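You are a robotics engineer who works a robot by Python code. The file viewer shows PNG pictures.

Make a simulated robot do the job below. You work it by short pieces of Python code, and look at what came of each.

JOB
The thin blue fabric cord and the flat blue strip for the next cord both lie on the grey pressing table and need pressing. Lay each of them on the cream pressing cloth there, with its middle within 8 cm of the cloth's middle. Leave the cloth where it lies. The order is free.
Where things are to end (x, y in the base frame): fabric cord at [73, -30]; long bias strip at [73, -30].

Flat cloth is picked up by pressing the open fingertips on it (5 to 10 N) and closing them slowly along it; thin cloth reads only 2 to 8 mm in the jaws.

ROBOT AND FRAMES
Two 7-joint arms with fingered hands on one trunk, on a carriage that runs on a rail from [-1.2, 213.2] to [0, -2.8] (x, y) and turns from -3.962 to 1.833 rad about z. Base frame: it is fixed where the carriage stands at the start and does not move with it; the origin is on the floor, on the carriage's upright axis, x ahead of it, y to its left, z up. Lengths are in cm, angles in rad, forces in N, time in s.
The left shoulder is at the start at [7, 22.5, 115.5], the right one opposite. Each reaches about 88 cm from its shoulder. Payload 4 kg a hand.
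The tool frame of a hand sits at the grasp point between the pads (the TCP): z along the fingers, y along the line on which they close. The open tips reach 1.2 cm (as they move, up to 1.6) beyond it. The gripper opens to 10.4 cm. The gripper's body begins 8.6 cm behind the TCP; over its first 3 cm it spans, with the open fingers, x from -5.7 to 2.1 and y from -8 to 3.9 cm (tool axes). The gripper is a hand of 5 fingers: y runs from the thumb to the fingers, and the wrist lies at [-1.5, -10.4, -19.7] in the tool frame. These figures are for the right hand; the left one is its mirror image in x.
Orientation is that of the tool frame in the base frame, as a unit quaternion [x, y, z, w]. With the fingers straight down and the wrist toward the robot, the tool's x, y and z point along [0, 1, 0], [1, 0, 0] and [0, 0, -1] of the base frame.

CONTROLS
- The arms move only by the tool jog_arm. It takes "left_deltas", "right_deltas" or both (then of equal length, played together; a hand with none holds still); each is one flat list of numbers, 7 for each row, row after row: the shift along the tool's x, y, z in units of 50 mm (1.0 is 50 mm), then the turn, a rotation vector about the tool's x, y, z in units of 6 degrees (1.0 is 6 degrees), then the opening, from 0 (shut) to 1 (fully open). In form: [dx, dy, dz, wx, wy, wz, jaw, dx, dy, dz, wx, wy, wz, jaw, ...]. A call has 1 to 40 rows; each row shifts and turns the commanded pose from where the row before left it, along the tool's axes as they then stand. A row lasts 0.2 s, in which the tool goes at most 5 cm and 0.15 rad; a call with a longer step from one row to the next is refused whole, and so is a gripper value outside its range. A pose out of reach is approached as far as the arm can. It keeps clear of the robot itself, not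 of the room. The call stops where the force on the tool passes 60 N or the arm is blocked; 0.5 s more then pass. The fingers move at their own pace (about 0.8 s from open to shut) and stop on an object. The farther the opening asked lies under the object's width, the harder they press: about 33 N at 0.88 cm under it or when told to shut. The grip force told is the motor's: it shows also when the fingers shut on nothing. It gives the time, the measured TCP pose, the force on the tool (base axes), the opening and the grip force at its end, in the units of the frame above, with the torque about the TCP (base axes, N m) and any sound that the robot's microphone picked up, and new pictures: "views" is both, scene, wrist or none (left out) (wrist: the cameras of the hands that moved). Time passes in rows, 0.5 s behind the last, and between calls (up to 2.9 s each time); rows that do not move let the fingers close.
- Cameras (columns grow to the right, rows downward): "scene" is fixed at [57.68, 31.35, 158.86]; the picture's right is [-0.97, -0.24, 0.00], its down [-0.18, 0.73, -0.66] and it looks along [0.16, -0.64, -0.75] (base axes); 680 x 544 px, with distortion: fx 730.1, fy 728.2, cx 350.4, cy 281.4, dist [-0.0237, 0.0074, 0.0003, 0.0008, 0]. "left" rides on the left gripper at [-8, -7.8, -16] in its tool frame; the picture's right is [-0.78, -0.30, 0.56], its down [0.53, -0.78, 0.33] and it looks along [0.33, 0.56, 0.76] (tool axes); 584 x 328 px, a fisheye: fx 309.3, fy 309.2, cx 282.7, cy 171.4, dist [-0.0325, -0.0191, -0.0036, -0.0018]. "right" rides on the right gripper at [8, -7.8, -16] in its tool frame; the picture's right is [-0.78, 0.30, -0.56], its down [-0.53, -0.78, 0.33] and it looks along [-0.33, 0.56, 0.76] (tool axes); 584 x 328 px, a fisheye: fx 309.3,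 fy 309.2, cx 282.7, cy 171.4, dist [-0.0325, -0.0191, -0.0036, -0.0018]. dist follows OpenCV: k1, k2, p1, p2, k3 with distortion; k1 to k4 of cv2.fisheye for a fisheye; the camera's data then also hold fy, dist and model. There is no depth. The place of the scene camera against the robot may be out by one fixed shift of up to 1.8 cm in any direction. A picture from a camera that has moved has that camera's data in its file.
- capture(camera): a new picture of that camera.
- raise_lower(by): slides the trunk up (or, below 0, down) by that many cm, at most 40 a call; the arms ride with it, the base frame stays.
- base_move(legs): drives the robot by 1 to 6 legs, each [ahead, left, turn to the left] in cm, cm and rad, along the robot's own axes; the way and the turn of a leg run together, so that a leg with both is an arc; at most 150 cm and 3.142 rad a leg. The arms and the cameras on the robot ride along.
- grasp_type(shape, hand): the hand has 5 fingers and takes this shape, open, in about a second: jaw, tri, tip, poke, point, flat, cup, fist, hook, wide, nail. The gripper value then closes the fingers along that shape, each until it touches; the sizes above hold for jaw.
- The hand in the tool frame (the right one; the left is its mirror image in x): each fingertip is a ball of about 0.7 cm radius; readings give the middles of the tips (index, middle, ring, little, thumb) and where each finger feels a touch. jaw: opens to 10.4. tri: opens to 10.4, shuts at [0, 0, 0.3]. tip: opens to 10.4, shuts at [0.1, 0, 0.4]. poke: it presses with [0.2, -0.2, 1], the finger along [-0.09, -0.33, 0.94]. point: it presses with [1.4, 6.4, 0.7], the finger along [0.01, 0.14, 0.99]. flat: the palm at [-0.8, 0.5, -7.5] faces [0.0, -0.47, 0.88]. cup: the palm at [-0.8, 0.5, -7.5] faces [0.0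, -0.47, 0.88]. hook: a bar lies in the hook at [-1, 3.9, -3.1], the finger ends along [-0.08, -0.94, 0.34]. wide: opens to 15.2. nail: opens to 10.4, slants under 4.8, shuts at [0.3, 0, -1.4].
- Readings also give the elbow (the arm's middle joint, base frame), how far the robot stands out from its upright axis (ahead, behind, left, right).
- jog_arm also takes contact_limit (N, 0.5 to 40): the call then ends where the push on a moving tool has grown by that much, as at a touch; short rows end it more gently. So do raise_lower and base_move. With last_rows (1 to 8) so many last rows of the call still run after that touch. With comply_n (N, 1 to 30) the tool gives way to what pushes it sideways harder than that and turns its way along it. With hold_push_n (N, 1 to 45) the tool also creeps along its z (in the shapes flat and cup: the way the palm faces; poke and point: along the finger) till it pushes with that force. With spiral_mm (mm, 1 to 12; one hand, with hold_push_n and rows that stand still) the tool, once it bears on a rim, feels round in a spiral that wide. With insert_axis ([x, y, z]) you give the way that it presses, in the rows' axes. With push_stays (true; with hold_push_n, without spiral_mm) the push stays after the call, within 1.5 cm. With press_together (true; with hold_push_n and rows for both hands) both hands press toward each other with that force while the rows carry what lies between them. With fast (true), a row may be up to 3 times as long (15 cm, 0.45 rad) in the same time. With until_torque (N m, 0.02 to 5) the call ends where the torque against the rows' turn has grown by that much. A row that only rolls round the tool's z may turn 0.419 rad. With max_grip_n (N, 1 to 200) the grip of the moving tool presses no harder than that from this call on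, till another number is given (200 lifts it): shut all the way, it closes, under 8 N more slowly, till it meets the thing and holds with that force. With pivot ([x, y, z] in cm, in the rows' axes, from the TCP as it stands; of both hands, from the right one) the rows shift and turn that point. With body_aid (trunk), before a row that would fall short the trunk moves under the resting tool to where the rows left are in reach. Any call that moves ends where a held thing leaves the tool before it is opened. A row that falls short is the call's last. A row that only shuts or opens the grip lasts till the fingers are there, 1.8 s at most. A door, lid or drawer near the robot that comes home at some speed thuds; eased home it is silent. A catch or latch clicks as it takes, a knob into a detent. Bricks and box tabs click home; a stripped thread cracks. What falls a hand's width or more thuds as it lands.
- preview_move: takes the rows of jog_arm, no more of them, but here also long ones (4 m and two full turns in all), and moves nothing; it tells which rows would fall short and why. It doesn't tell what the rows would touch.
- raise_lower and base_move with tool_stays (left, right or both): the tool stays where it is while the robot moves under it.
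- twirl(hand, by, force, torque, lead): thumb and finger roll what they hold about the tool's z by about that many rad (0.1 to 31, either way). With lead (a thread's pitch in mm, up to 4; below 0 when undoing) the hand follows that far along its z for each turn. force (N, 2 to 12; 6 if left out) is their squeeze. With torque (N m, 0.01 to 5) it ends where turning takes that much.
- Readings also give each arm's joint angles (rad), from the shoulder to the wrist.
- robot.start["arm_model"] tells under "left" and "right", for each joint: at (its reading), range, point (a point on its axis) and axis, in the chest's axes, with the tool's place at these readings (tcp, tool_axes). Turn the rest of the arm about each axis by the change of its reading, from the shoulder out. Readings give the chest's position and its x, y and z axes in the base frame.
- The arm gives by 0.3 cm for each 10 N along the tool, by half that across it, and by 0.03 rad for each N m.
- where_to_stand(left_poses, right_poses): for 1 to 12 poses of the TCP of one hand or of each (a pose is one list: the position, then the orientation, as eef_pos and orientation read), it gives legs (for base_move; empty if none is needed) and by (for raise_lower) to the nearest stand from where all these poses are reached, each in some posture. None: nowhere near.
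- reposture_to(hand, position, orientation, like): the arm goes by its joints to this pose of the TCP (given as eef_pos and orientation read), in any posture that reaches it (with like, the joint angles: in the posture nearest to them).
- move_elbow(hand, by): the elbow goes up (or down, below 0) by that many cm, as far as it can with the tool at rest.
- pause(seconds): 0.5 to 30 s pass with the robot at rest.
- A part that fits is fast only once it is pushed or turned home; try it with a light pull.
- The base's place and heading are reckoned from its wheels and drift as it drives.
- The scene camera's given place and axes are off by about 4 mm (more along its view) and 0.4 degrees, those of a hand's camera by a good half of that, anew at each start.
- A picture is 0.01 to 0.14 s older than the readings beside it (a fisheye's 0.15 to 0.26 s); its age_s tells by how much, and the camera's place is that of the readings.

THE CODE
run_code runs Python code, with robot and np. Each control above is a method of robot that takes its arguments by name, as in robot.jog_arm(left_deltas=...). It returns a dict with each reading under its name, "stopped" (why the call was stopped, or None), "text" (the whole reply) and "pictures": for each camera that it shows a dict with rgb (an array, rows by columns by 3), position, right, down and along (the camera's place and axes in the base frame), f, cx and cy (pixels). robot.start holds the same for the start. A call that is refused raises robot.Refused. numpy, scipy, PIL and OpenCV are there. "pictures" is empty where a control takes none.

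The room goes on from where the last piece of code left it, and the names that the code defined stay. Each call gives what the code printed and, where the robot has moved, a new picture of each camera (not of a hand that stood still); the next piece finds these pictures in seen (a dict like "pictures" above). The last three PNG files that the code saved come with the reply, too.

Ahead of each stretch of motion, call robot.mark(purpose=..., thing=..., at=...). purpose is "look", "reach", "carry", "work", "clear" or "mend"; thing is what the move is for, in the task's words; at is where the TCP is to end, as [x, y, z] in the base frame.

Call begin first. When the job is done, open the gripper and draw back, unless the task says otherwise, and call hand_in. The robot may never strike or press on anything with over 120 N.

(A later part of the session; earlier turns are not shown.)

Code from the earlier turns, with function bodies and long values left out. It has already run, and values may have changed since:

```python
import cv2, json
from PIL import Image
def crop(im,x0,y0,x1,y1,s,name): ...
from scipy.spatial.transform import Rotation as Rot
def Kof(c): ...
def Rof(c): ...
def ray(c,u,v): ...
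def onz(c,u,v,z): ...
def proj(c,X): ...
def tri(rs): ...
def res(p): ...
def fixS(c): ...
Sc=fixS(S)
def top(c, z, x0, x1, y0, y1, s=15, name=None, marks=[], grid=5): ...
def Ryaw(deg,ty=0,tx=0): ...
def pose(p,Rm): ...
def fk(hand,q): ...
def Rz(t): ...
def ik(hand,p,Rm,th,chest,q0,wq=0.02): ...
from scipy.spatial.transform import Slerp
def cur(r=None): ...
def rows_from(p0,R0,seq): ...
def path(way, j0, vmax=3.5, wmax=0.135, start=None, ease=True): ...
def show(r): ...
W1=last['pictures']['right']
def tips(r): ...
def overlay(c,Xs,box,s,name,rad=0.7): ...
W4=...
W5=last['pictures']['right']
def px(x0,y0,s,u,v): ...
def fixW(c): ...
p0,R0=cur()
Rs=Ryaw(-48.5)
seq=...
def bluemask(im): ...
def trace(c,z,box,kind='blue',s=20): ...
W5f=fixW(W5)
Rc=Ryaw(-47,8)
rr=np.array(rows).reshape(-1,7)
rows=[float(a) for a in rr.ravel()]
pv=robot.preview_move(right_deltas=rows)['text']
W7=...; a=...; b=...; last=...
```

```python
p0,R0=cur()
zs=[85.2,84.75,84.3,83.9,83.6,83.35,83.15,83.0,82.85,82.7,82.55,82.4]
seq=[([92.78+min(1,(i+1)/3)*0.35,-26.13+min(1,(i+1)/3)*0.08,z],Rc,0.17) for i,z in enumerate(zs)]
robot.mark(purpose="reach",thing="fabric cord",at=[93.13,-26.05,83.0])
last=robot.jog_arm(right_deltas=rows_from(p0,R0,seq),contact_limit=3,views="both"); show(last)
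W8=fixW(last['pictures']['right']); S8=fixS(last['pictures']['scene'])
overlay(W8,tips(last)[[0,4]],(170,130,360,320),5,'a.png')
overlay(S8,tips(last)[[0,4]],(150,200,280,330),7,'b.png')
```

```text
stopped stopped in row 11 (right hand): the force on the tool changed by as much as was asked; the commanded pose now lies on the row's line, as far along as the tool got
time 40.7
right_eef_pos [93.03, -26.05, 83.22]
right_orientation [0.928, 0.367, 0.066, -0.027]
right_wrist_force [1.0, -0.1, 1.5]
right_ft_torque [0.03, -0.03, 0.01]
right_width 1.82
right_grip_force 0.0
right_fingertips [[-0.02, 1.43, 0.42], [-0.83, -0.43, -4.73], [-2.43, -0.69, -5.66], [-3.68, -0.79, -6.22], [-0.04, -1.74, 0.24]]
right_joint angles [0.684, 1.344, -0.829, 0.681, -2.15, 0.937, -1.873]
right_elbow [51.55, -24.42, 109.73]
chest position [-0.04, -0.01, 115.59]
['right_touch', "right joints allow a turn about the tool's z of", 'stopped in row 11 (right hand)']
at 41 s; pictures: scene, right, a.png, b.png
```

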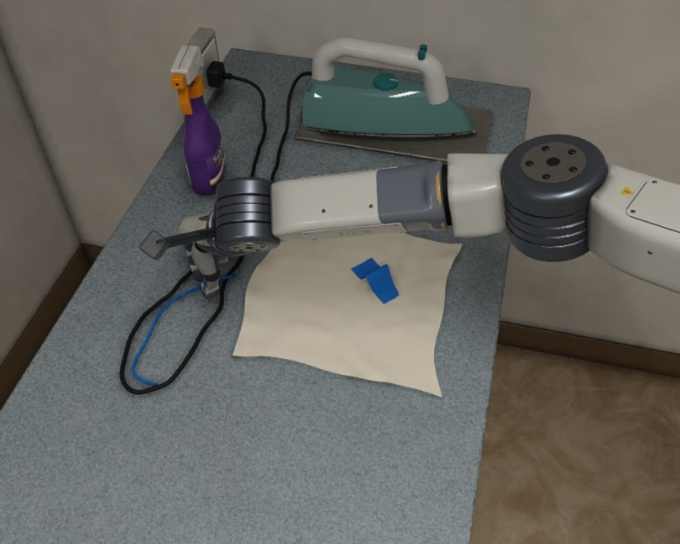

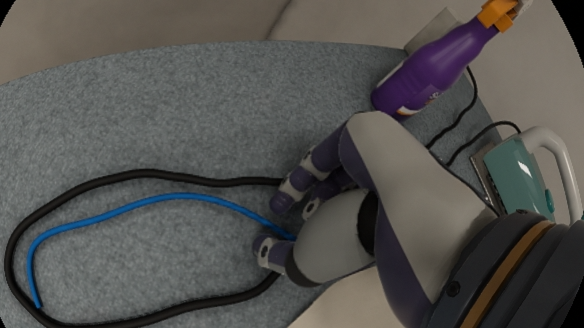

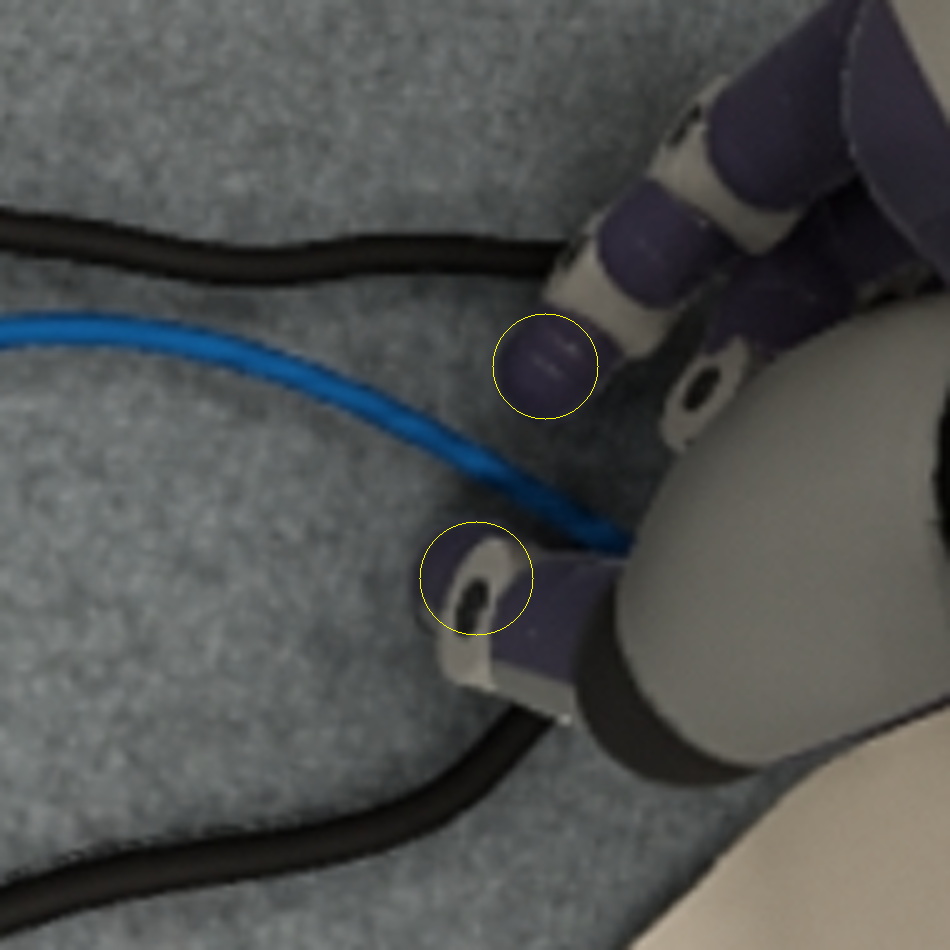

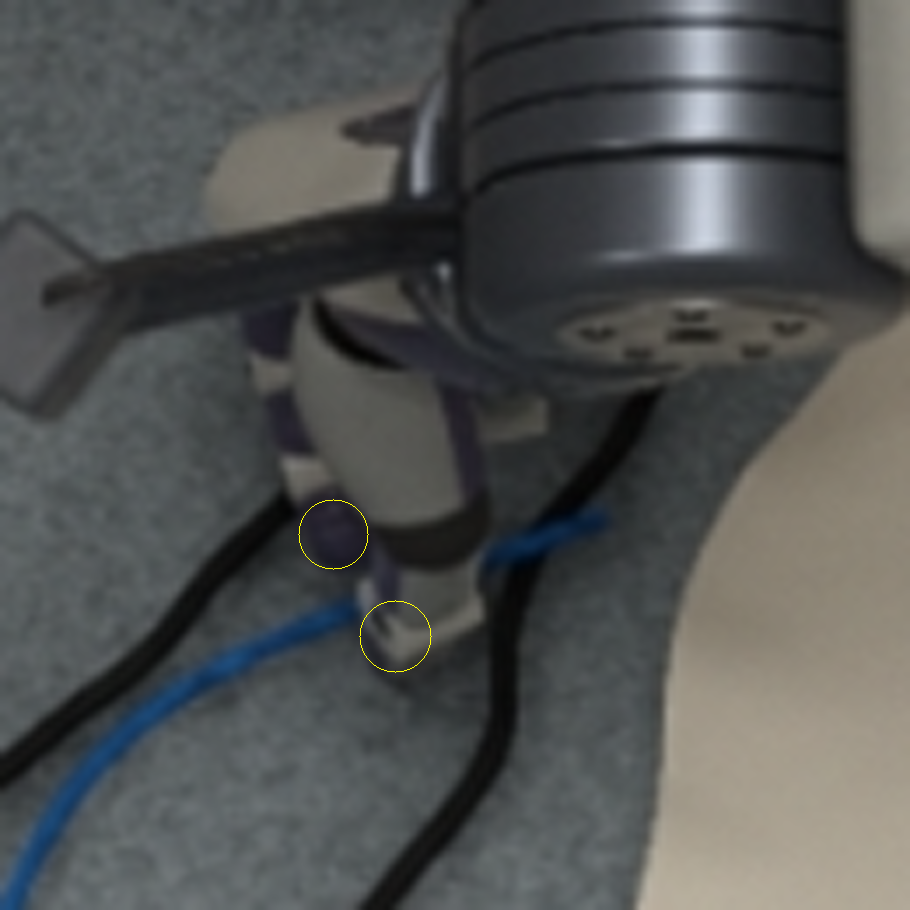

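```python
print(last['right_touch'])
rows=[]
for j in [0.17,0.13,0.09,0.05,0.0,0,0]: rows+=[0,0,0,0,0,0,float(j)]
last=robot.jog_arm(right_deltas=rows,hold_push_n=2.5,max_grip_n=10,views="both"); show(last); print(last.get('right_touch'))
W9=fixW(last['pictures']['right']); S9=fixS(last['pictures']['scene'])
crop(W9['rgb'],200,150,340,290,7,'a.png')
crop(S9['rgb'],150,200,280,330,7,'b.png')
```

```text
[[-0.04, 1.64, 1.25], None, None, None, [-0.65, -1.77, 1.07]]
stopped None
time 43.3
right_eef_pos [92.96, -25.93, 83.05]
right_orientation [0.928, 0.365, 0.067, -0.025]
right_wrist_force [1.0, 0.6, 2.7]
right_ft_torque [-0.01, -0.03, 0.01]
right_width 0.68
right_grip_force 9.3
right_fingertips [[0.18, 0.42, 0.22], [-0.8, -0.21, -5.74], [-2.49, -0.48, -6.55], [-3.69, -0.56, -7.12], [0.09, -0.48, 0.11]]
right_joint angles [0.688, 1.337, -0.829, 0.67, -2.154, 0.932, -1.874]
right_elbow [51.56, -23.92, 109.48]
chest position [0.01, 0.03, 115.63]
['left_mean force', 'right_mean force', "right joints allow a turn about the tool's z of"]
None
at 43 s; pictures: scene, right, a.png, b.png
```

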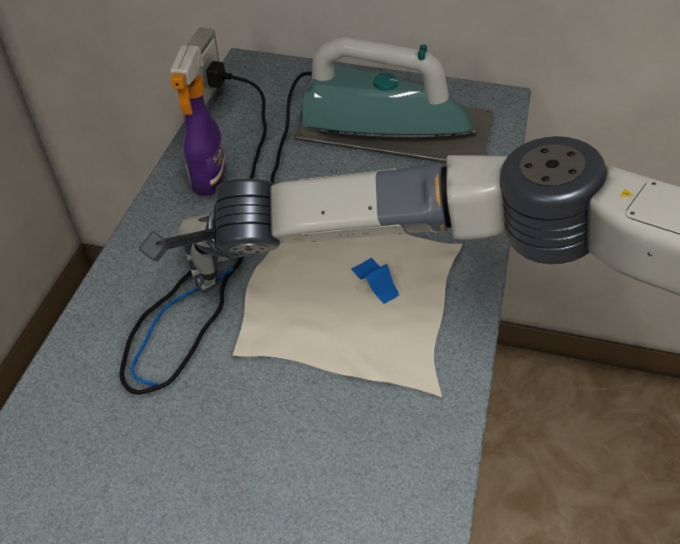

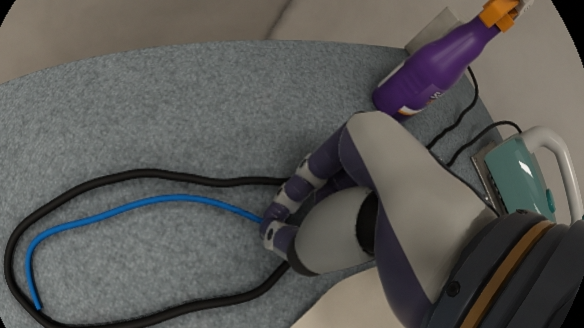

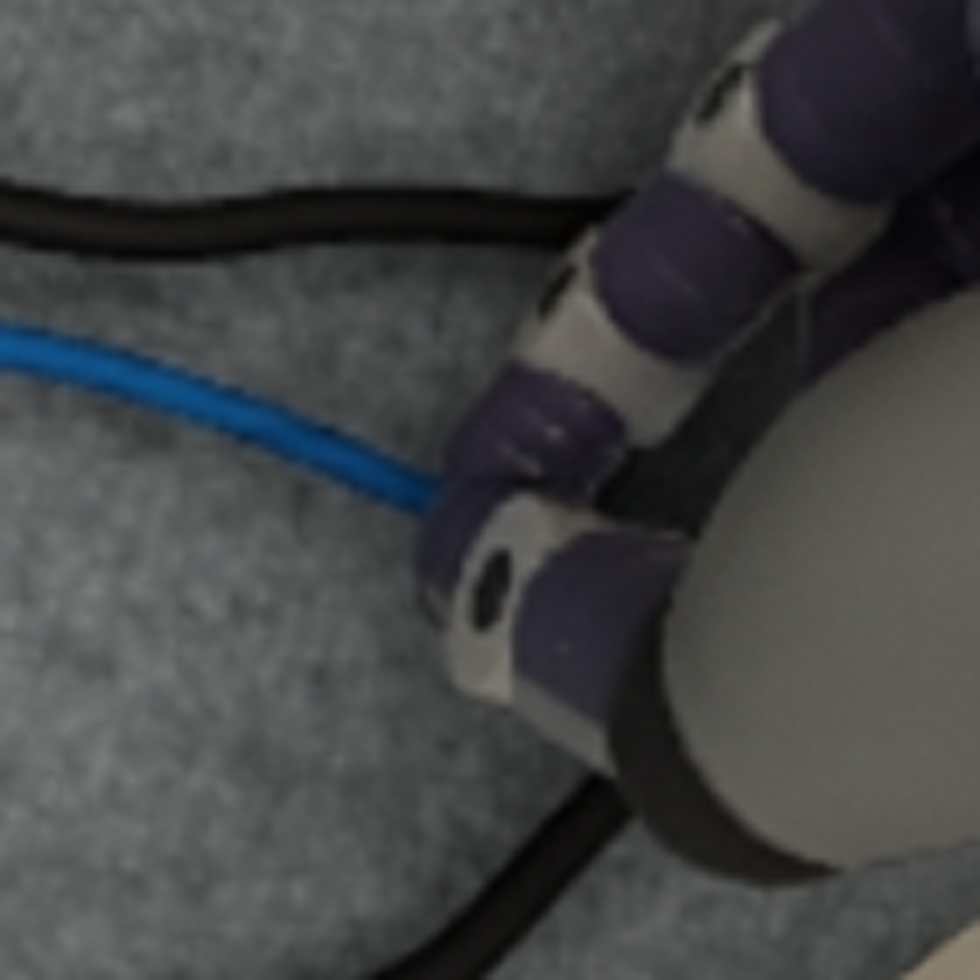

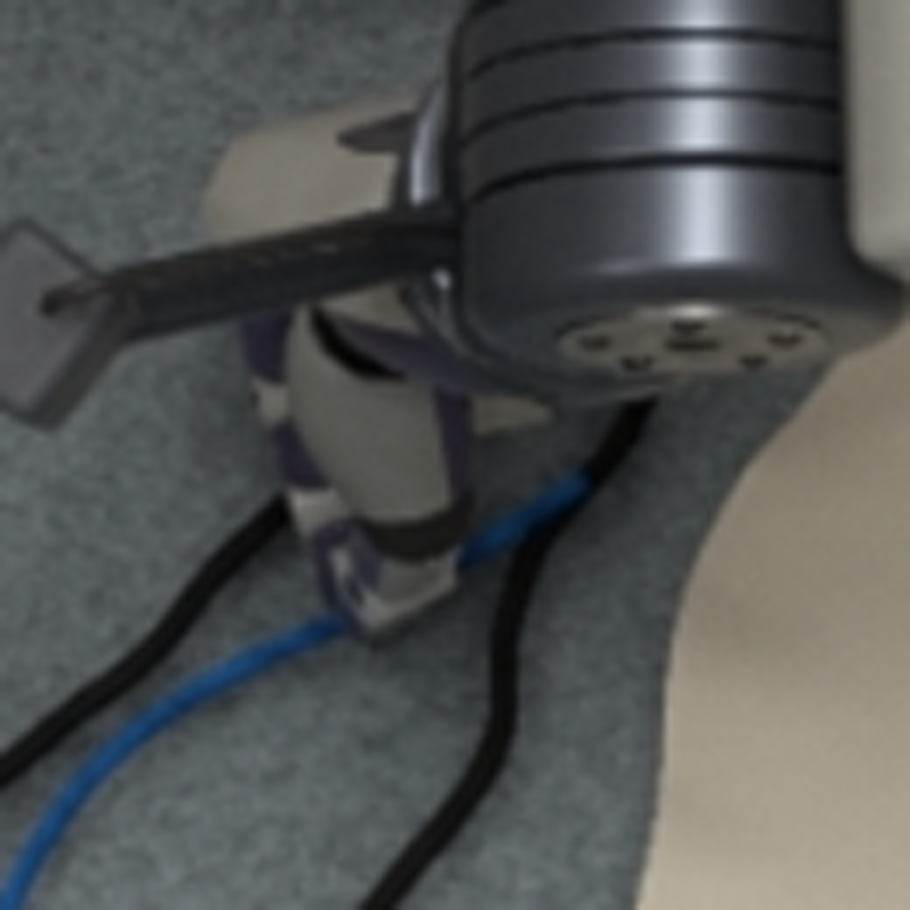

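```python
p0,R0=cur()
robot.mark(purpose="carry",thing="fabric cord",at=[78,-33,84])
seq=[(p0+[0,0,0.4],R0,0),(p0+[0,0,1.1],R0,0),(p0+[0,0.1,2.0],R0,0),(p0+[0,0.3,3.1],R0,0),(p0+[0,0.6,4.3],R0,0),(p0+[0,0.9,5.3],R0,0)]
last=robot.jog_arm(right_deltas=rows_from(p0,R0,seq),views="both"); show(last); print(last.get('right_touch'))
W10=fixW(last['pictures']['right']); S10=fixS(last['pictures']['scene'])
crop(W10['rgb'],200,150,340,290,7,'a.png')
crop(S10['rgb'],100,200,280,410,5,'b.png')
```

```text
stopped stopped in row 4 (right hand): the held thing left the tool; the commanded pose is now the measured one
time 44.4
right_eef_pos [93.07, -26.04, 83.86]
right_orientation [0.928, 0.365, 0.066, -0.025]
right_wrist_force [-0.6, 0.3, -0.6]
right_ft_torque [0.0, 0.0, -0.01]
right_width 0.0
right_grip_force 5.5
right_fingertips [[0.11, 0.56, 0.49], [-0.74, -0.31, -4.79], [-2.5, -0.77, -5.57], [-3.54, -0.86, -6.17], [0.01, -0.62, 0.25]]
right_joint angles [0.693, 1.356, -0.827, 0.695, -2.152, 0.953, -1.874]
right_elbow [51.8, -24.49, 109.97]
chest position [-0.03, -0.01, 115.56]
["right joints allow a turn about the tool's z of", 'stopped in row 4 (right hand)']
None
at 44 s; pictures: scene, right, a.png, b.png
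```

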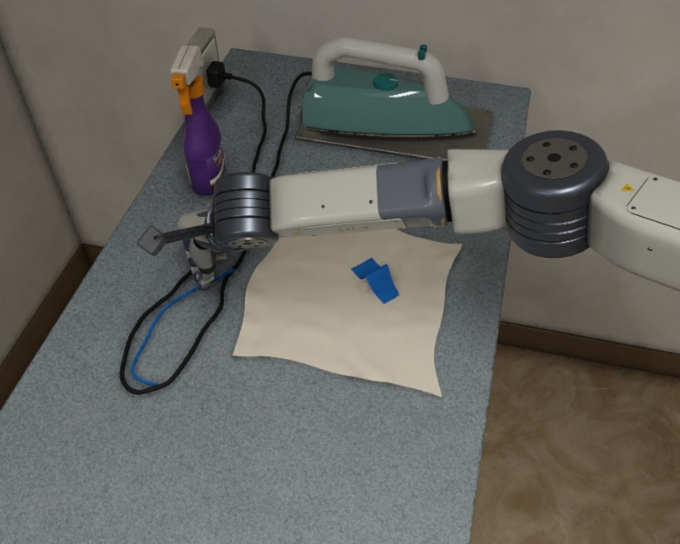

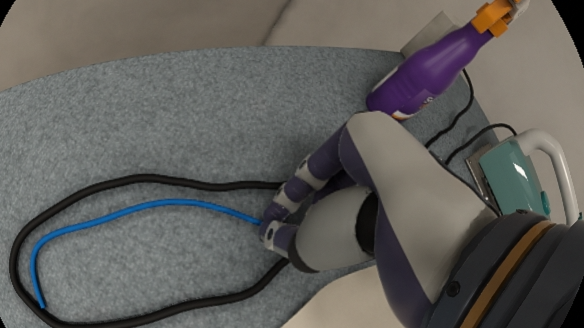

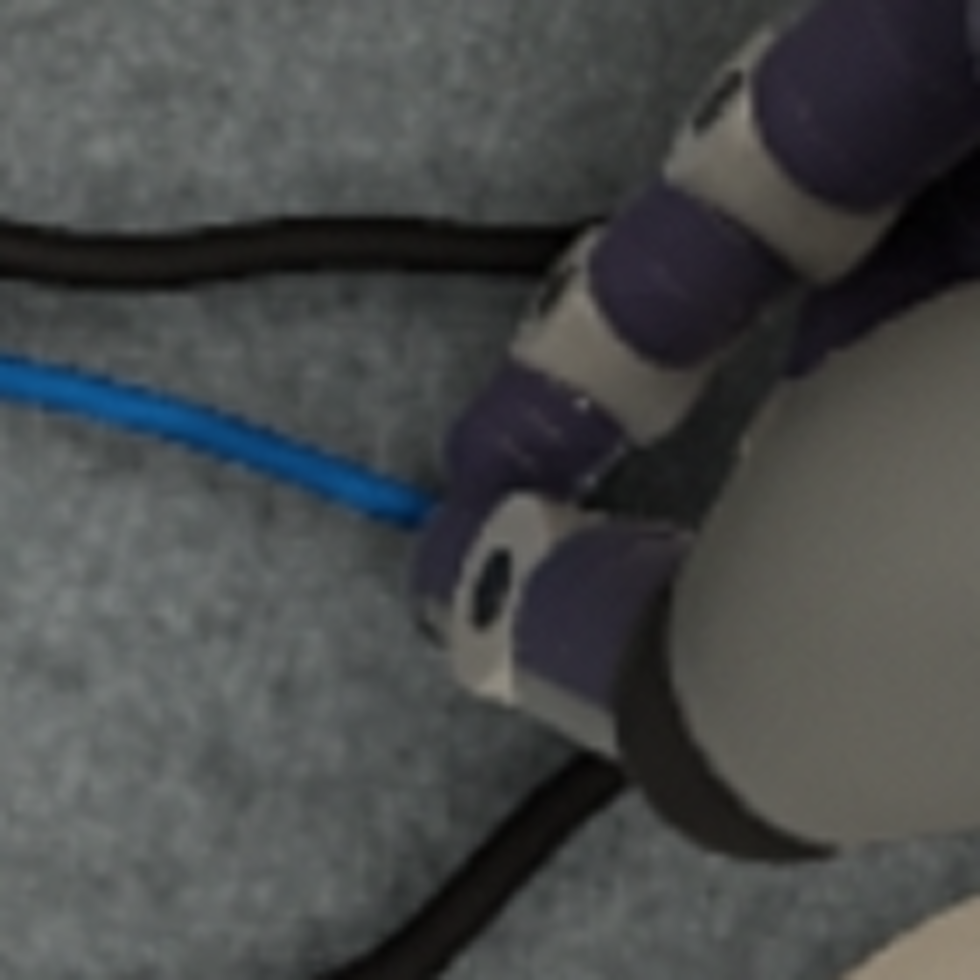

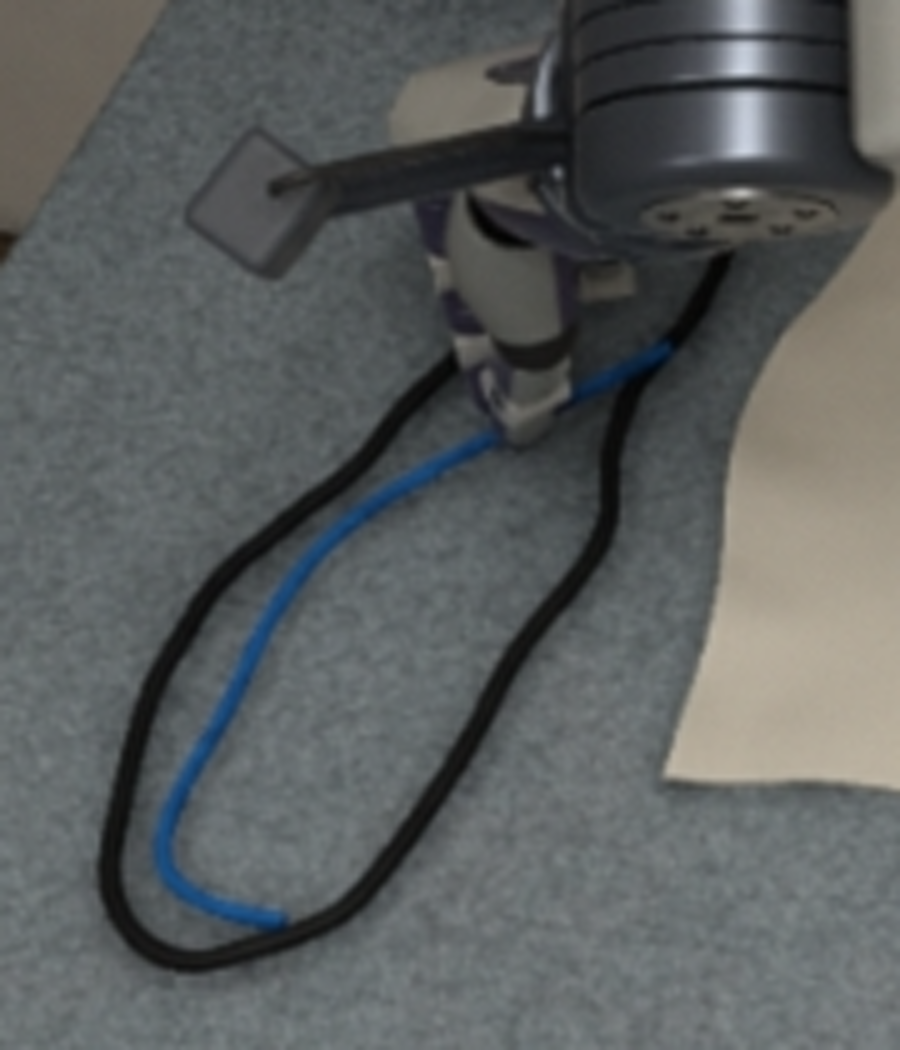

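```python
def prof(c,z,pt,n,kind,half=1.0):
    t=np.linspace(-half,half,81); X=np.array([[pt[0]+n[0]*a,pt[1]+n[1]*a,z] for a in t])
    q=proj(c,X).astype(np.float32)
    v=cv2.remap(c['rgb'].astype(np.float32),q[:,0][None],q[:,1][None],cv2.INTER_LINEAR)[0]
    w=(v[:,2]-v[:,0]) if kind=='blue' else -v.mean(1)
    w=w-np.median(w); w=np.clip(w-0.5*w.max(),0,None)
    return float((w*t).sum()/w.sum()), float((w>0).sum()*(t[1]-t[0]))
n=np.array([0.68,-0.73]); d=np.array([0.73,0.68])
cams={'S':Sc,'W1':fixW(W1),'W4':fixW(W4),'W5':W5f,'W7':W7,'W8':W8}
for s in (-4,-3,-2,-1,0,1,2,3):
    pt=np.array([93,-26.05])+d*s
    o=[]
    for k,c in cams.items():
        q=proj(c,[pt[0],pt[1],82.25])[0]
        if q[1]<2: o.append((k,None)); continue
        a,w=prof(c,82.25,pt,n,'blue',1.6); sl=((pt-c['position'][:2])@n)/(c['position'][2]-82.25)
        o.append((k,round(a,2),round(w,2),round(float(sl),2)))
    print(s,o)
# lead as reference
for pt,nn in (((90.1,-24.8),(0.93,0.37)),((96.3,-25.5),(0.96,-0.28)),((89.8,-31),(1,0))):
    print(pt,[(k,)+tuple(np.round(prof(c,82.3,pt,nn,'black',1.3),2)) for k,c in cams.items() if proj(c,[pt[0],pt[1],82.3])[0][1]>3])
c=robot.capture(camera='scene'); S11=fixS(c['pictures']['scene'])
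a=top(Sc,82.8,86,97,-33,-21,45,grid=1); b=top(S11,82.8,86,97,-33,-21,45,grid=1)
Image.fromarray(np.hstack([a,b])).save('a.png')
```

```text
-4 [('S', -0.13, 0.68, 0.88), ('W1', 0.43, 0.92, 1.82), ('W4', 0.11, 0.56, 0.94), ('W5', 0.03, 0.56, 0.85), ('W7', -1.25, 0.76, 0.4), ('W8', 0.07, 0.48, 0.46)]
-3 [('S', -0.12, 0.68, 0.88), ('W1', 0.36, 0.92, 1.82), ('W4', 0.15, 0.56, 0.94), ('W5', 0.07, 0.52, 0.85), ('W7', -0.29, 0.72, 0.4), ('W8', 1.5, 0.36, 0.46)]
-2 [('S', -0.08, 0.68, 0.88), ('W1', 0.28, 0.92, 1.82), ('W4', 0.19, 0.56, 0.94), ('W5', 0.12, 0.52, 0.85), ('W7', -0.65, 1.44, 0.4), ('W8', -0.08, 0.36, 0.46)]
-1 [('S', -0.05, 0.68, 0.88), ('W1', 0.16, 0.92, 1.82), ('W4', 0.21, 0.52, 0.94), ('W5', 0.16, 0.52, 0.85), ('W7', 0.66, 1.36, 0.4), ('W8', -0.07, 0.4, 0.46)]
0 [('S', -0.04, 0.64, 0.88), ('W1', 0.08, 0.92, 1.82), ('W4', 0.24, 0.52, 0.94), ('W5', 0.18, 0.52, 0.85), ('W7', 0.21, 0.4, 0.4), ('W8', 0.04, 0.36, 0.46)]
1 [('S', -0.03, 0.64, 0.88), ('W1', None), ('W4', None), ('W5', 0.18, 0.56, 0.85), ('W7', 0.26, 0.4, 0.4), ('W8', 0.04, 0.4, 0.46)]
2 [('S', -0.09, 0.64, 0.88), ('W1', None), ('W4', None), ('W5', 0.14, 0.56, 0.85), ('W7', 0.27, 0.4, 0.4), ('W8', 0.03, 0.4, 0.46)]
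3 [('S', -0.21, 0.64, 0.88), ('W1', None), ('W4', None), ('W5', 0.04, 0.52, 0.85), ('W7', 0.2, 0.36, 0.4), ('W8', -0.08, 0.36, 0.46)]
(90.1, -24.8) [('S', np.float64(-0.35), np.float64(0.55)), ('W1', np.float64(-0.13), np.float64(0.68)), ('W4', np.float64(-0.47), np.float64(0.84)), ('W5', np.float64(-0.35), np.float64(0.71)), ('W7', np.float64(0.25), np.float64(0.58)), ('W8', np.float64(-0.16), np.float64(0.62))]
(96.3, -25.5) [('S', np.float64(-0.08), np.float64(0.62)), ('W5', np.float64(0.82), np.float64(0.78)), ('W7', np.float64(0.43), np.float64(0.58)), ('W8', np.float64(0.02), np.float64(0.58))]
(89.8, -31) [('S', np.float64(-0.1), np.float64(0.68)), ('W1', np.float64(0.01), np.float64(0.88)), ('W4', np.float64(-0.08), np.float64(0.84)), ('W5', np.float64(0.0), np.float64(0.81)), ('W7', np.float64(1.16), np.float64(0.42)), ('W8', np.float64(-1.01), np.float64(0.84))]
at 44 s; pictures: a.png
```

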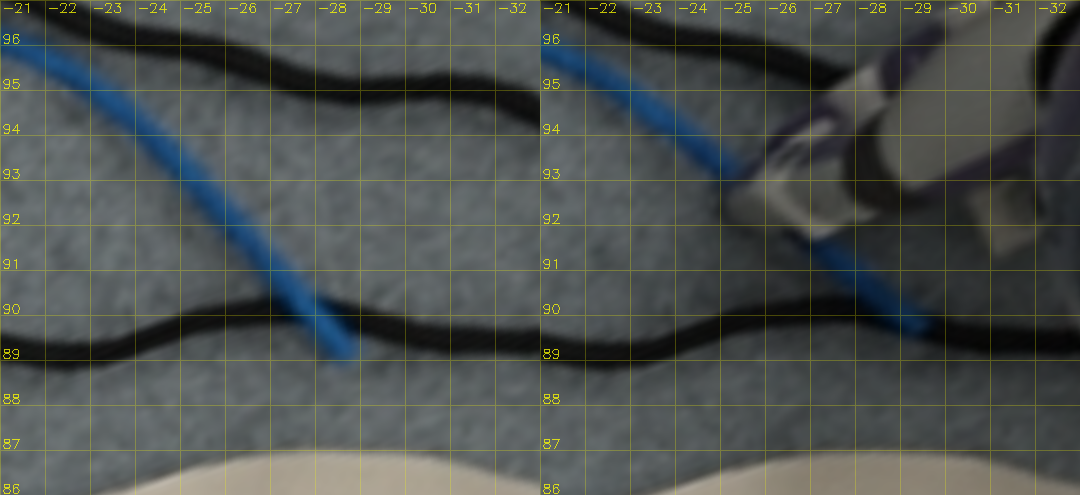

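```python
p0,R0=cur()
Rc2=Ryaw(-48,0,-4); sl=Slerp([0,1],Rot.from_matrix([R0,Rc2]))
G=np.array([92.2,-26.85])
seq=[([93.05,-26.05,84.3],sl(0.15).as_matrix(),0.06),([92.8,-26.3,84.6],sl(0.45).as_matrix(),0.125),([92.45,-26.6,84.6],sl(0.8).as_matrix(),0.125),([G[0],G[1],84.35],Rc2,0.125),([G[0],G[1],84.0],Rc2,0.125),([G[0],G[1],83.8],Rc2,0.125)]
rows=rows_from(p0,R0,seq); pv=robot.preview_move(right_deltas=rows)['text']; print(pv)
if 'every row is in reach' in pv:
    robot.mark(purpose="mend",thing="fabric cord",at=[G[0],G[1],83.15])
    last=robot.jog_arm(right_deltas=rows,views="both"); show(last); print(last.get('right_touch'))
    W12=fixW(last['pictures']['right']); S12=fixS(last['pictures']['scene'])
    overlay(W12,tips(last)[[0,4]],(200,160,340,300),7,'a.png')
    overlay(S12,tips(last)[[0,4]],(170,230,260,320),10,'b.png')
    print(tips(last).round(2))
```

```text
every row is in reach
right fingertips at the last pose, as now bent (base frame): [[92.6, -27.3, 83.4], [91.1, -26.9, 88.6], [89.6, -27.7, 89.4], [88.6, -28.3, 90.0], [91.8, -26.4, 83.5]]
stopped None
time 46.0
right_eef_pos [92.14, -26.68, 83.92]
right_orientation [0.932, 0.36, 0.012, 0.033]
right_wrist_force [-0.2, -0.2, 0.1]
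right_ft_torque [0.0, -0.01, -0.05]
right_width 1.2
right_grip_force 0.0
right_fingertips [[0.03, 1.32, 0.41], [-0.81, -0.3, -4.7], [-2.5, -0.77, -5.57], [-3.63, -0.83, -6.17], [0.03, -1.56, 0.25]]
right_joint angles [0.759, 1.321, -0.874, 0.695, -2.309, 1.07, -1.859]
right_elbow [52.2, -23.17, 109.45]
chest position [-0.07, -0.0, 115.56]
["right joints allow a turn about the tool's z of"]
None
[[ 93.07 -27.66  83.6 ]
 [ 91.12 -26.75  88.59]
 [ 89.52 -27.5   89.43]
 [ 88.61 -28.18  90.02]
 [ 91.13 -25.52  83.56]]
at 46 s; pictures: scene, right, a.png, b.png
```

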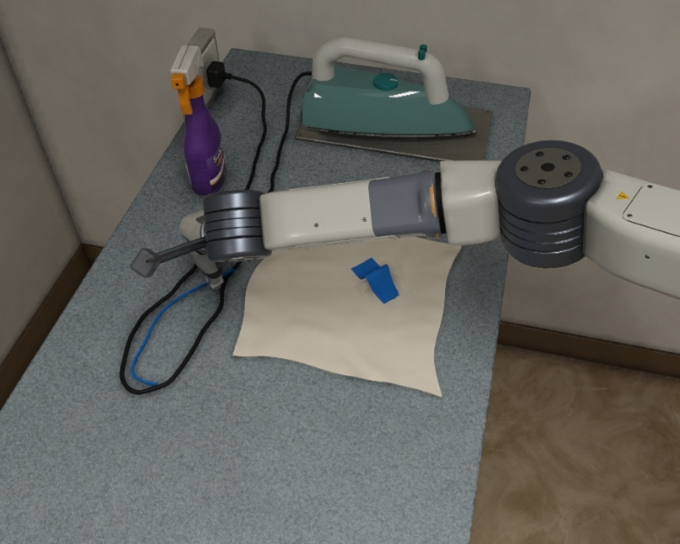

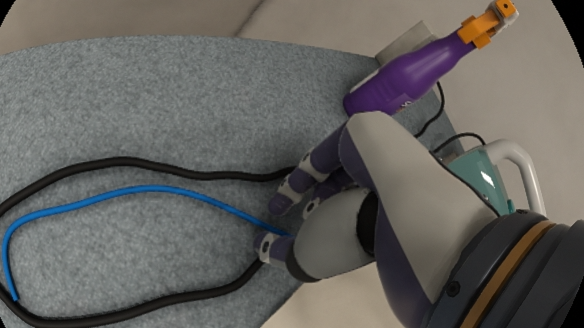

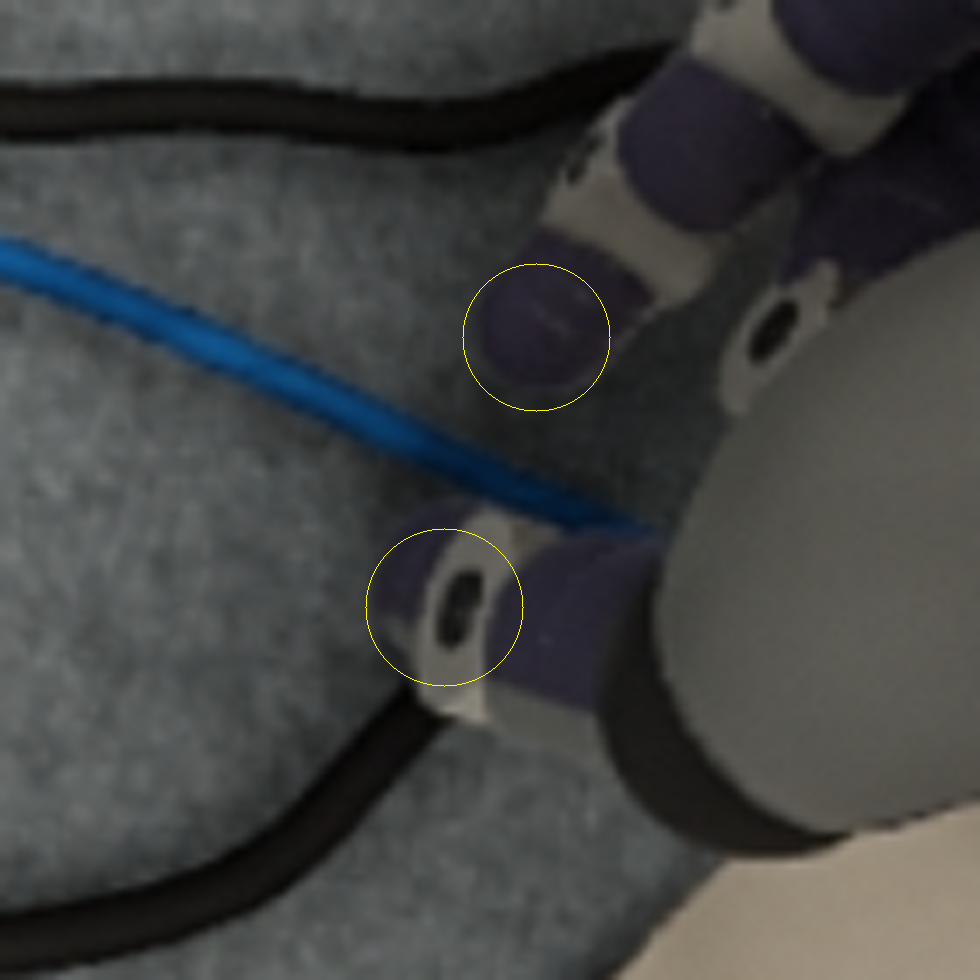

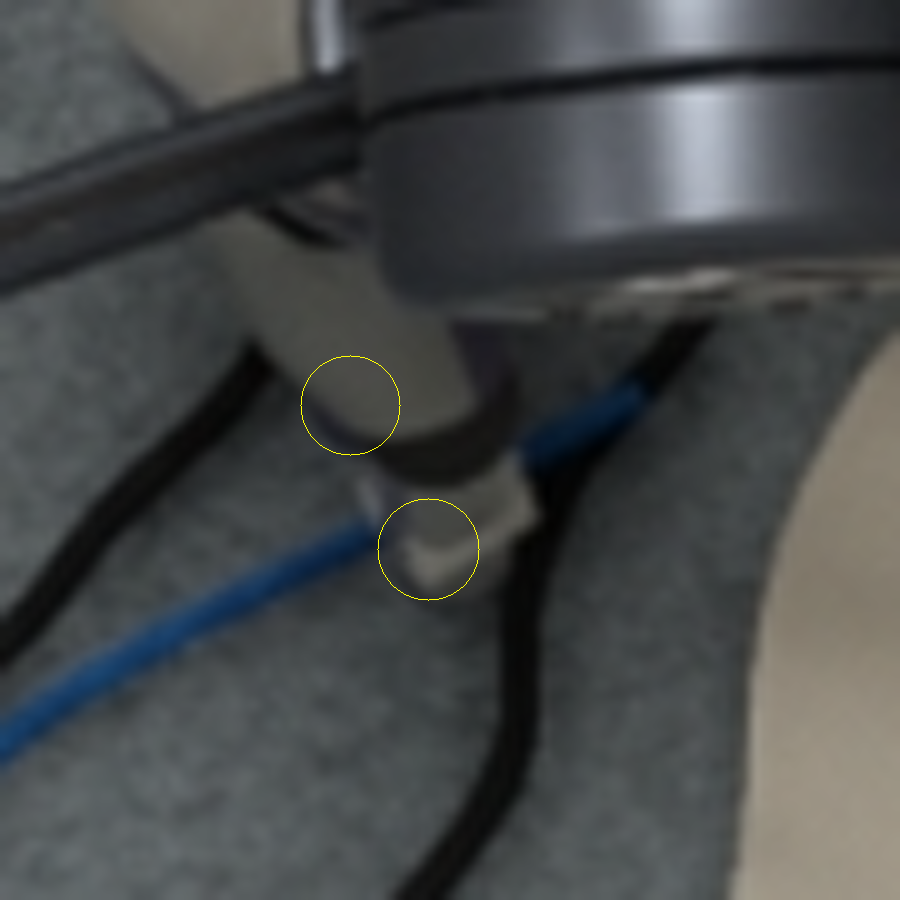

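```python
p0,R0=cur()
for nm,c,q,z in [('cord W',W12,px(200,160,7,490,480),82.42),('cord W',W12,px(200,160,7,300,385),82.25),('cord W',W12,px(200,160,7,590,522),82.5),('lead W',W12,px(200,160,7,415,720),82.3),('lead W',W12,px(200,160,7,340,800),82.3),
  ('cord S',S12,px(170,230,10,340,545),82.3),('cord S',S12,px(170,230,10,545,448),82.7),('end S',S12,px(170,230,10,645,398),82.8),('lead S',S12,px(170,230,10,520,640),82.3),('lead S',S12,px(170,230,10,530,570),82.3),('lead S',S12,px(170,230,10,560,495),82.3)]:
    X=onz(c,*q,z); print(nm,X.round(2),'tool',(R0.T@(X-p0)).round(2))
for nm,c,q in [('index W',W12,px(200,160,7,540,325)),('thumb W',W12,px(200,160,7,440,570)),('thumb S',S12,px(170,230,10,450,545))]:
    X=onz(c,*q,83.58); print(nm,X.round(2),'tool',(R0.T@(X-p0)).round(2))
```

```text
cord W [ 92.02 -27.38  82.42] tool [-0.56  0.34  1.53]
cord W [ 93.53 -25.91  82.25] tool [1.55 0.24 1.69]
cord W [ 91.26 -28.24  82.5 ] tool [-1.7   0.46  1.46]
lead W [ 90.23 -25.57  82.3 ] tool [-0.66 -2.21  1.47]
lead W [ 89.87 -24.49  82.3 ] tool [-0.21 -3.25  1.4 ]
cord S [ 92.9  -26.29  82.3 ] tool [0.82 0.11 1.63]
cord S [ 90.64 -28.3   82.7 ] tool [-2.2   0.11  1.23]
end S [ 89.59 -29.42  82.8 ] tool [-3.73  0.24  1.14]
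lead S [ 89.93 -25.3   82.3 ] tool [-0.71 -2.62  1.44]
lead S [ 90.24 -26.5   82.3 ] tool [-1.28 -1.53  1.52]
lead S [ 90.32 -27.87  82.3 ] tool [-2.14 -0.46  1.59]
index W [ 93.17 -27.78  83.58] tool [0.03 1.48 0.44]
thumb W [ 91.45 -25.63  83.58] tool [ 0.2  -1.27  0.25]
thumb S [ 90.87 -25.65  83.58] tool [-0.25 -1.63  0.23]
at 46 s; pictures: none, as the robot has not moved
```

```python
p0,R0=cur()
G=np.array([92.2,-27.05])
seq=[([92.17,-26.9,83.8],Rc2,0.125)]+[([G[0],G[1],z],Rc2,0.125) for z in (83.65,83.45,83.3,83.18,83.06,82.95,82.85,82.75,82.65,82.55)]
robot.mark(purpose="mend",thing="fabric cord",at=[G[0],G[1],83.15])
last=robot.jog_arm(right_deltas=rows_from(p0,R0,seq),contact_limit=2.5,views="both"); show(last); print(last.get('right_touch'))
crop(last['pictures']['right']['rgb'],200,160,340,300,7,'a.png')
p1,R1=cur()
if p1[2]<83.35:
    rows=[]
    for j in [0.0,0,0,0]: rows+=[0,0,0,0,0,0,float(j)]
    last=robot.jog_arm(right_deltas=rows,max_grip_n=3,views="both"); show(last); print(last.get('right_touch'))
    crop(last['pictures']['right']['rgb'],200,160,340,300,7,'b.png')
    crop(last['pictures']['scene']['rgb'],170,230,260,320,10,'c.png')
```

```text
stopped stopped in row 6 (right hand): the force on the tool changed by as much as was asked; the commanded pose now lies on the row's line, as far along as the tool got
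time 47.8
right_eef_pos [92.26, -27.25, 83.4]
right_orientation [0.933, 0.357, 0.012, 0.033]
right_wrist_force [-0.1, 0.3, -0.2]
right_ft_torque [0.0, 0.0, 0.01]
right_width 1.54
right_grip_force 0.0
right_fingertips [[0.03, 1.32, 0.41], [-0.81, -0.3, -4.7], [-2.5, -0.77, -5.57], [-3.63, -0.83, -6.17], [-0.01, -1.56, 0.23]]
right_joint angles [0.761, 1.309, -0.874, 0.665, -2.311, 1.058, -1.864]
right_elbow [52.07, -22.97, 109.02]
chest position [-0.11, 0.1, 115.69]
["right joints allow a turn about the tool's z of", 'stopped in row 6 (right hand)']
None
at 48 s; pictures: scene, right, a.png
```

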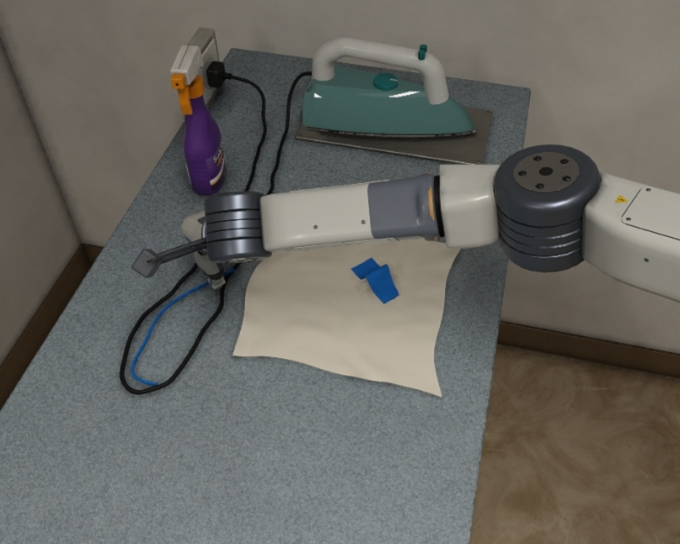

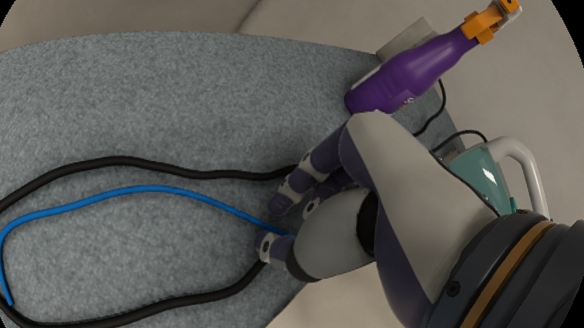

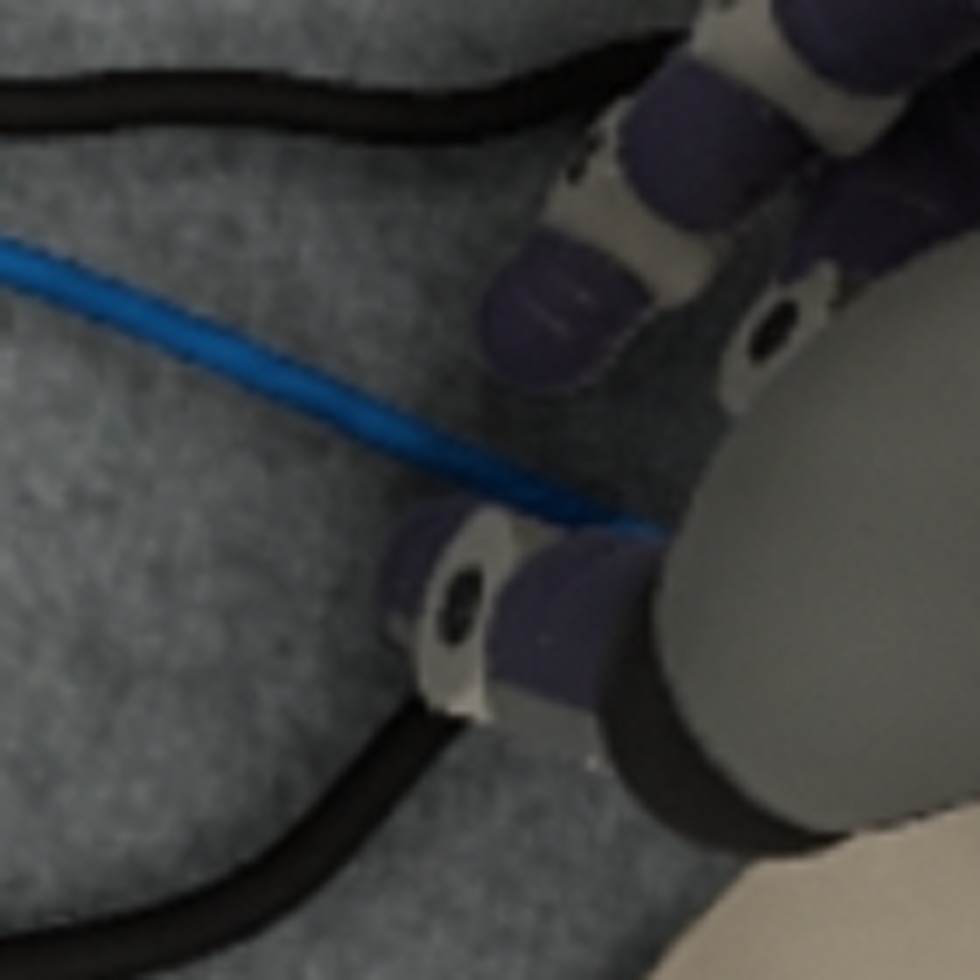

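```python
W13=fixW(last['pictures']['right']); S13=fixS(last['pictures']['scene'])
def big(im,x0,y0,x1,y1,s,g=1.0): return np.clip(cv2.resize(im[y0:y1,x0:x1],None,fx=s,fy=s,interpolation=cv2.INTER_CUBIC).astype(float)*g,0,255).astype(np.uint8)
ims=[robot.capture(camera='scene')['pictures']['scene']['rgb'].astype(float) for i in range(4)]
av=np.mean(ims,0).astype(np.uint8)
Image.fromarray(np.hstack([big(S12['rgb'],195,255,250,320,11,1.8),big(av,195,255,250,320,11,1.8)])).save('a.png')
a=top(W12,82.3,87,97,-31,-20,50,grid=1); b=top(W13,82.3,87,97,-31,-20,50,grid=1)
Image.fromarray(np.clip(np.hstack([a,b])*1.6,0,255).astype(np.uint8)).save('b.png')
for y in (-22,-23,-24,-24.5,-25,-25.3):
    print(y,[round(90+prof(c,82.3,(90,y),(1,0),'black',1.0)[0],2) for c in (Sc,S12,S13,W8,W12,W13)])
print(tips(last).round(2))
```

```text
-22 [89.37, 89.37, 89.37, 89.64, 89.75, 89.72]
-23 [89.29, 89.3, 89.28, 89.51, 89.62, 89.6]
-24 [89.44, 89.45, 89.44, 89.65, 89.75, 89.75]
-24.5 [89.62, 89.63, 89.63, 89.82, 89.91, 89.92]
-25 [89.8, 89.81, 89.81, 89.86, 90.1, 90.1]
-25.3 [89.91, 89.93, 89.91, 90.76, 90.2, 90.23]
[[ 93.18 -28.23  83.08]
 [ 91.24 -27.32  88.07]
 [ 89.63 -28.05  88.91]
 [ 88.72 -28.73  89.5 ]
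 [ 91.22 -26.11  83.06]]
at 48 s; pictures: a.png, b.png
```

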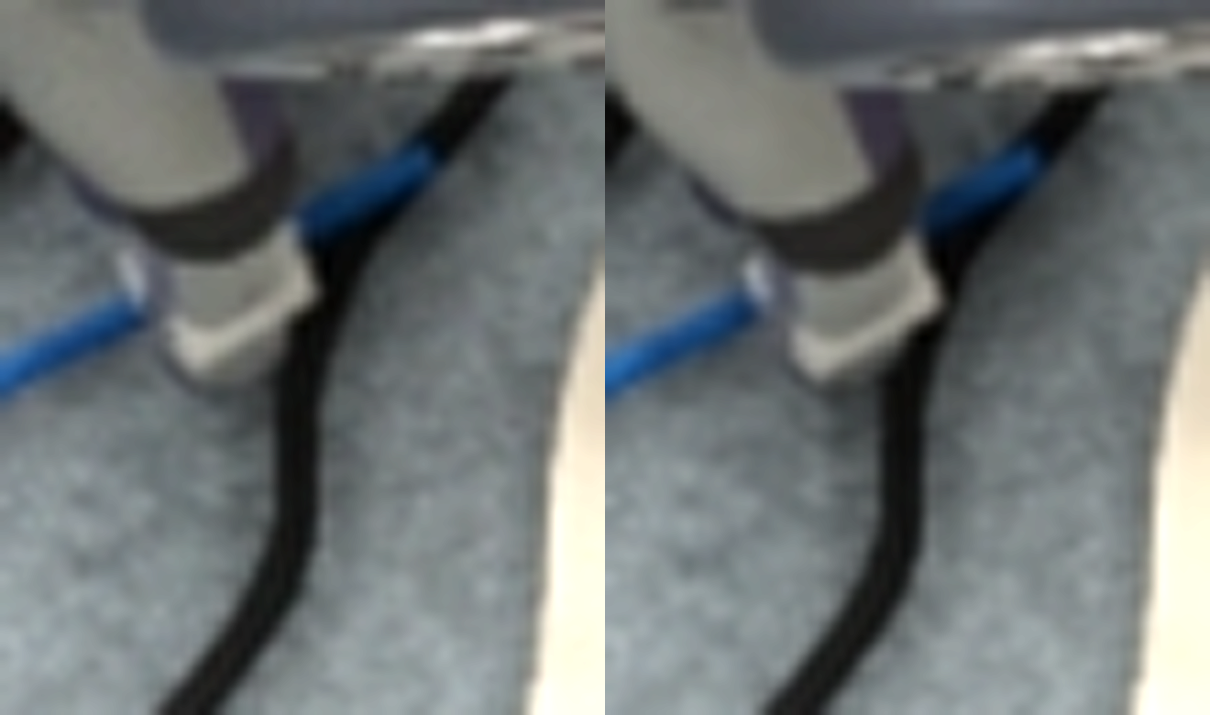

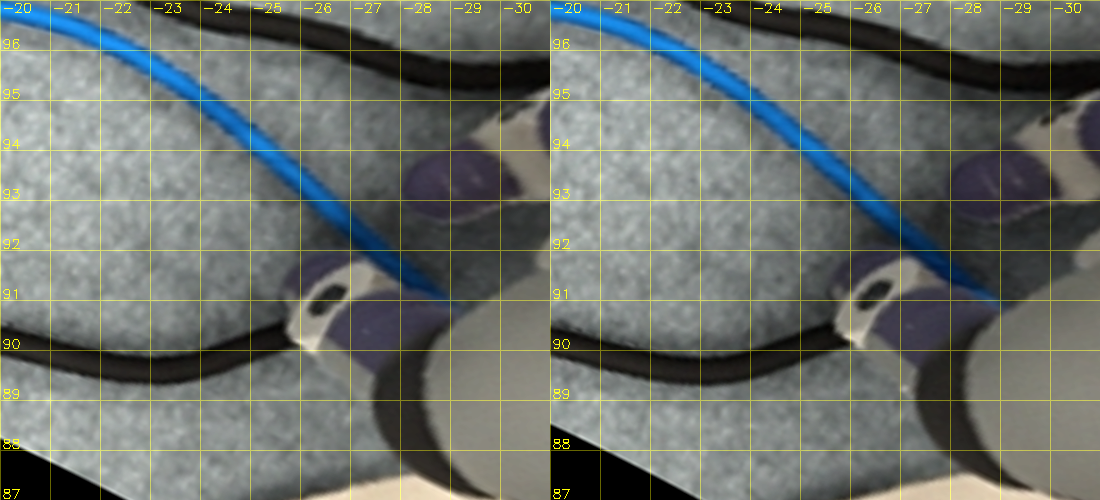

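```python
p0,R0=cur()
G=p0[:2]+R0[:2,0]*0.15
seq=[([G[0],G[1],83.4],R0,0.075),([G[0],G[1],83.4],R0,0.075)]+[([G[0],G[1],z],R0,0.075) for z in (83.3,83.2,83.1,83.03)]
last=robot.jog_arm(right_deltas=rows_from(p0,R0,seq),contact_limit=5,views="both"); show(last); print(last.get('right_touch'))
Image.fromarray(np.hstack([big(last['pictures']['right']['rgb'],230,180,310,280,7,1.7),big(last['pictures']['scene']['rgb'],195,250,251,320,10,1.7)])).save('a.png')
p1,R1=cur()
if p1[2]<83.3:
    rows=[]
    for j in [0.0,0,0,0]: rows+=[0,0,0,0,0,0,float(j)]
    last=robot.jog_arm(right_deltas=rows,max_grip_n=3,views="both"); show(last); print(last.get('right_touch'))
    Image.fromarray(np.hstack([big(last['pictures']['right']['rgb'],230,180,310,280,7,1.7),big(last['pictures']['scene']['rgb'],195,250,251,320,10,1.7)])).save('b.png')
```

```text
stopped None
time 49.5
right_eef_pos [92.35, -27.22, 83.31]
right_orientation [0.933, 0.357, 0.013, 0.032]
right_wrist_force [1.4, -1.2, 3.4]
right_ft_torque [0.0, 0.02, 0.03]
right_width 0.82
right_grip_force 0.2
right_fingertips [[0.07, 1.02, 0.43], [-0.84, -0.27, -4.71], [-2.45, -0.66, -5.45], [-3.64, -0.77, -6.24], [0.01, -0.97, 0.26]]
right_joint angles [0.77, 1.297, -0.874, 0.642, -2.316, 1.051, -1.873]
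right_elbow [52.24, -22.64, 108.86]
chest position [-0.16, 0.11, 115.69]
['right_touch', "right joints allow a turn about the tool's z of"]
[None, None, None, None, [0.42, -1.29, 1.16]]
at 49 s; pictures: scene, right, a.png
```

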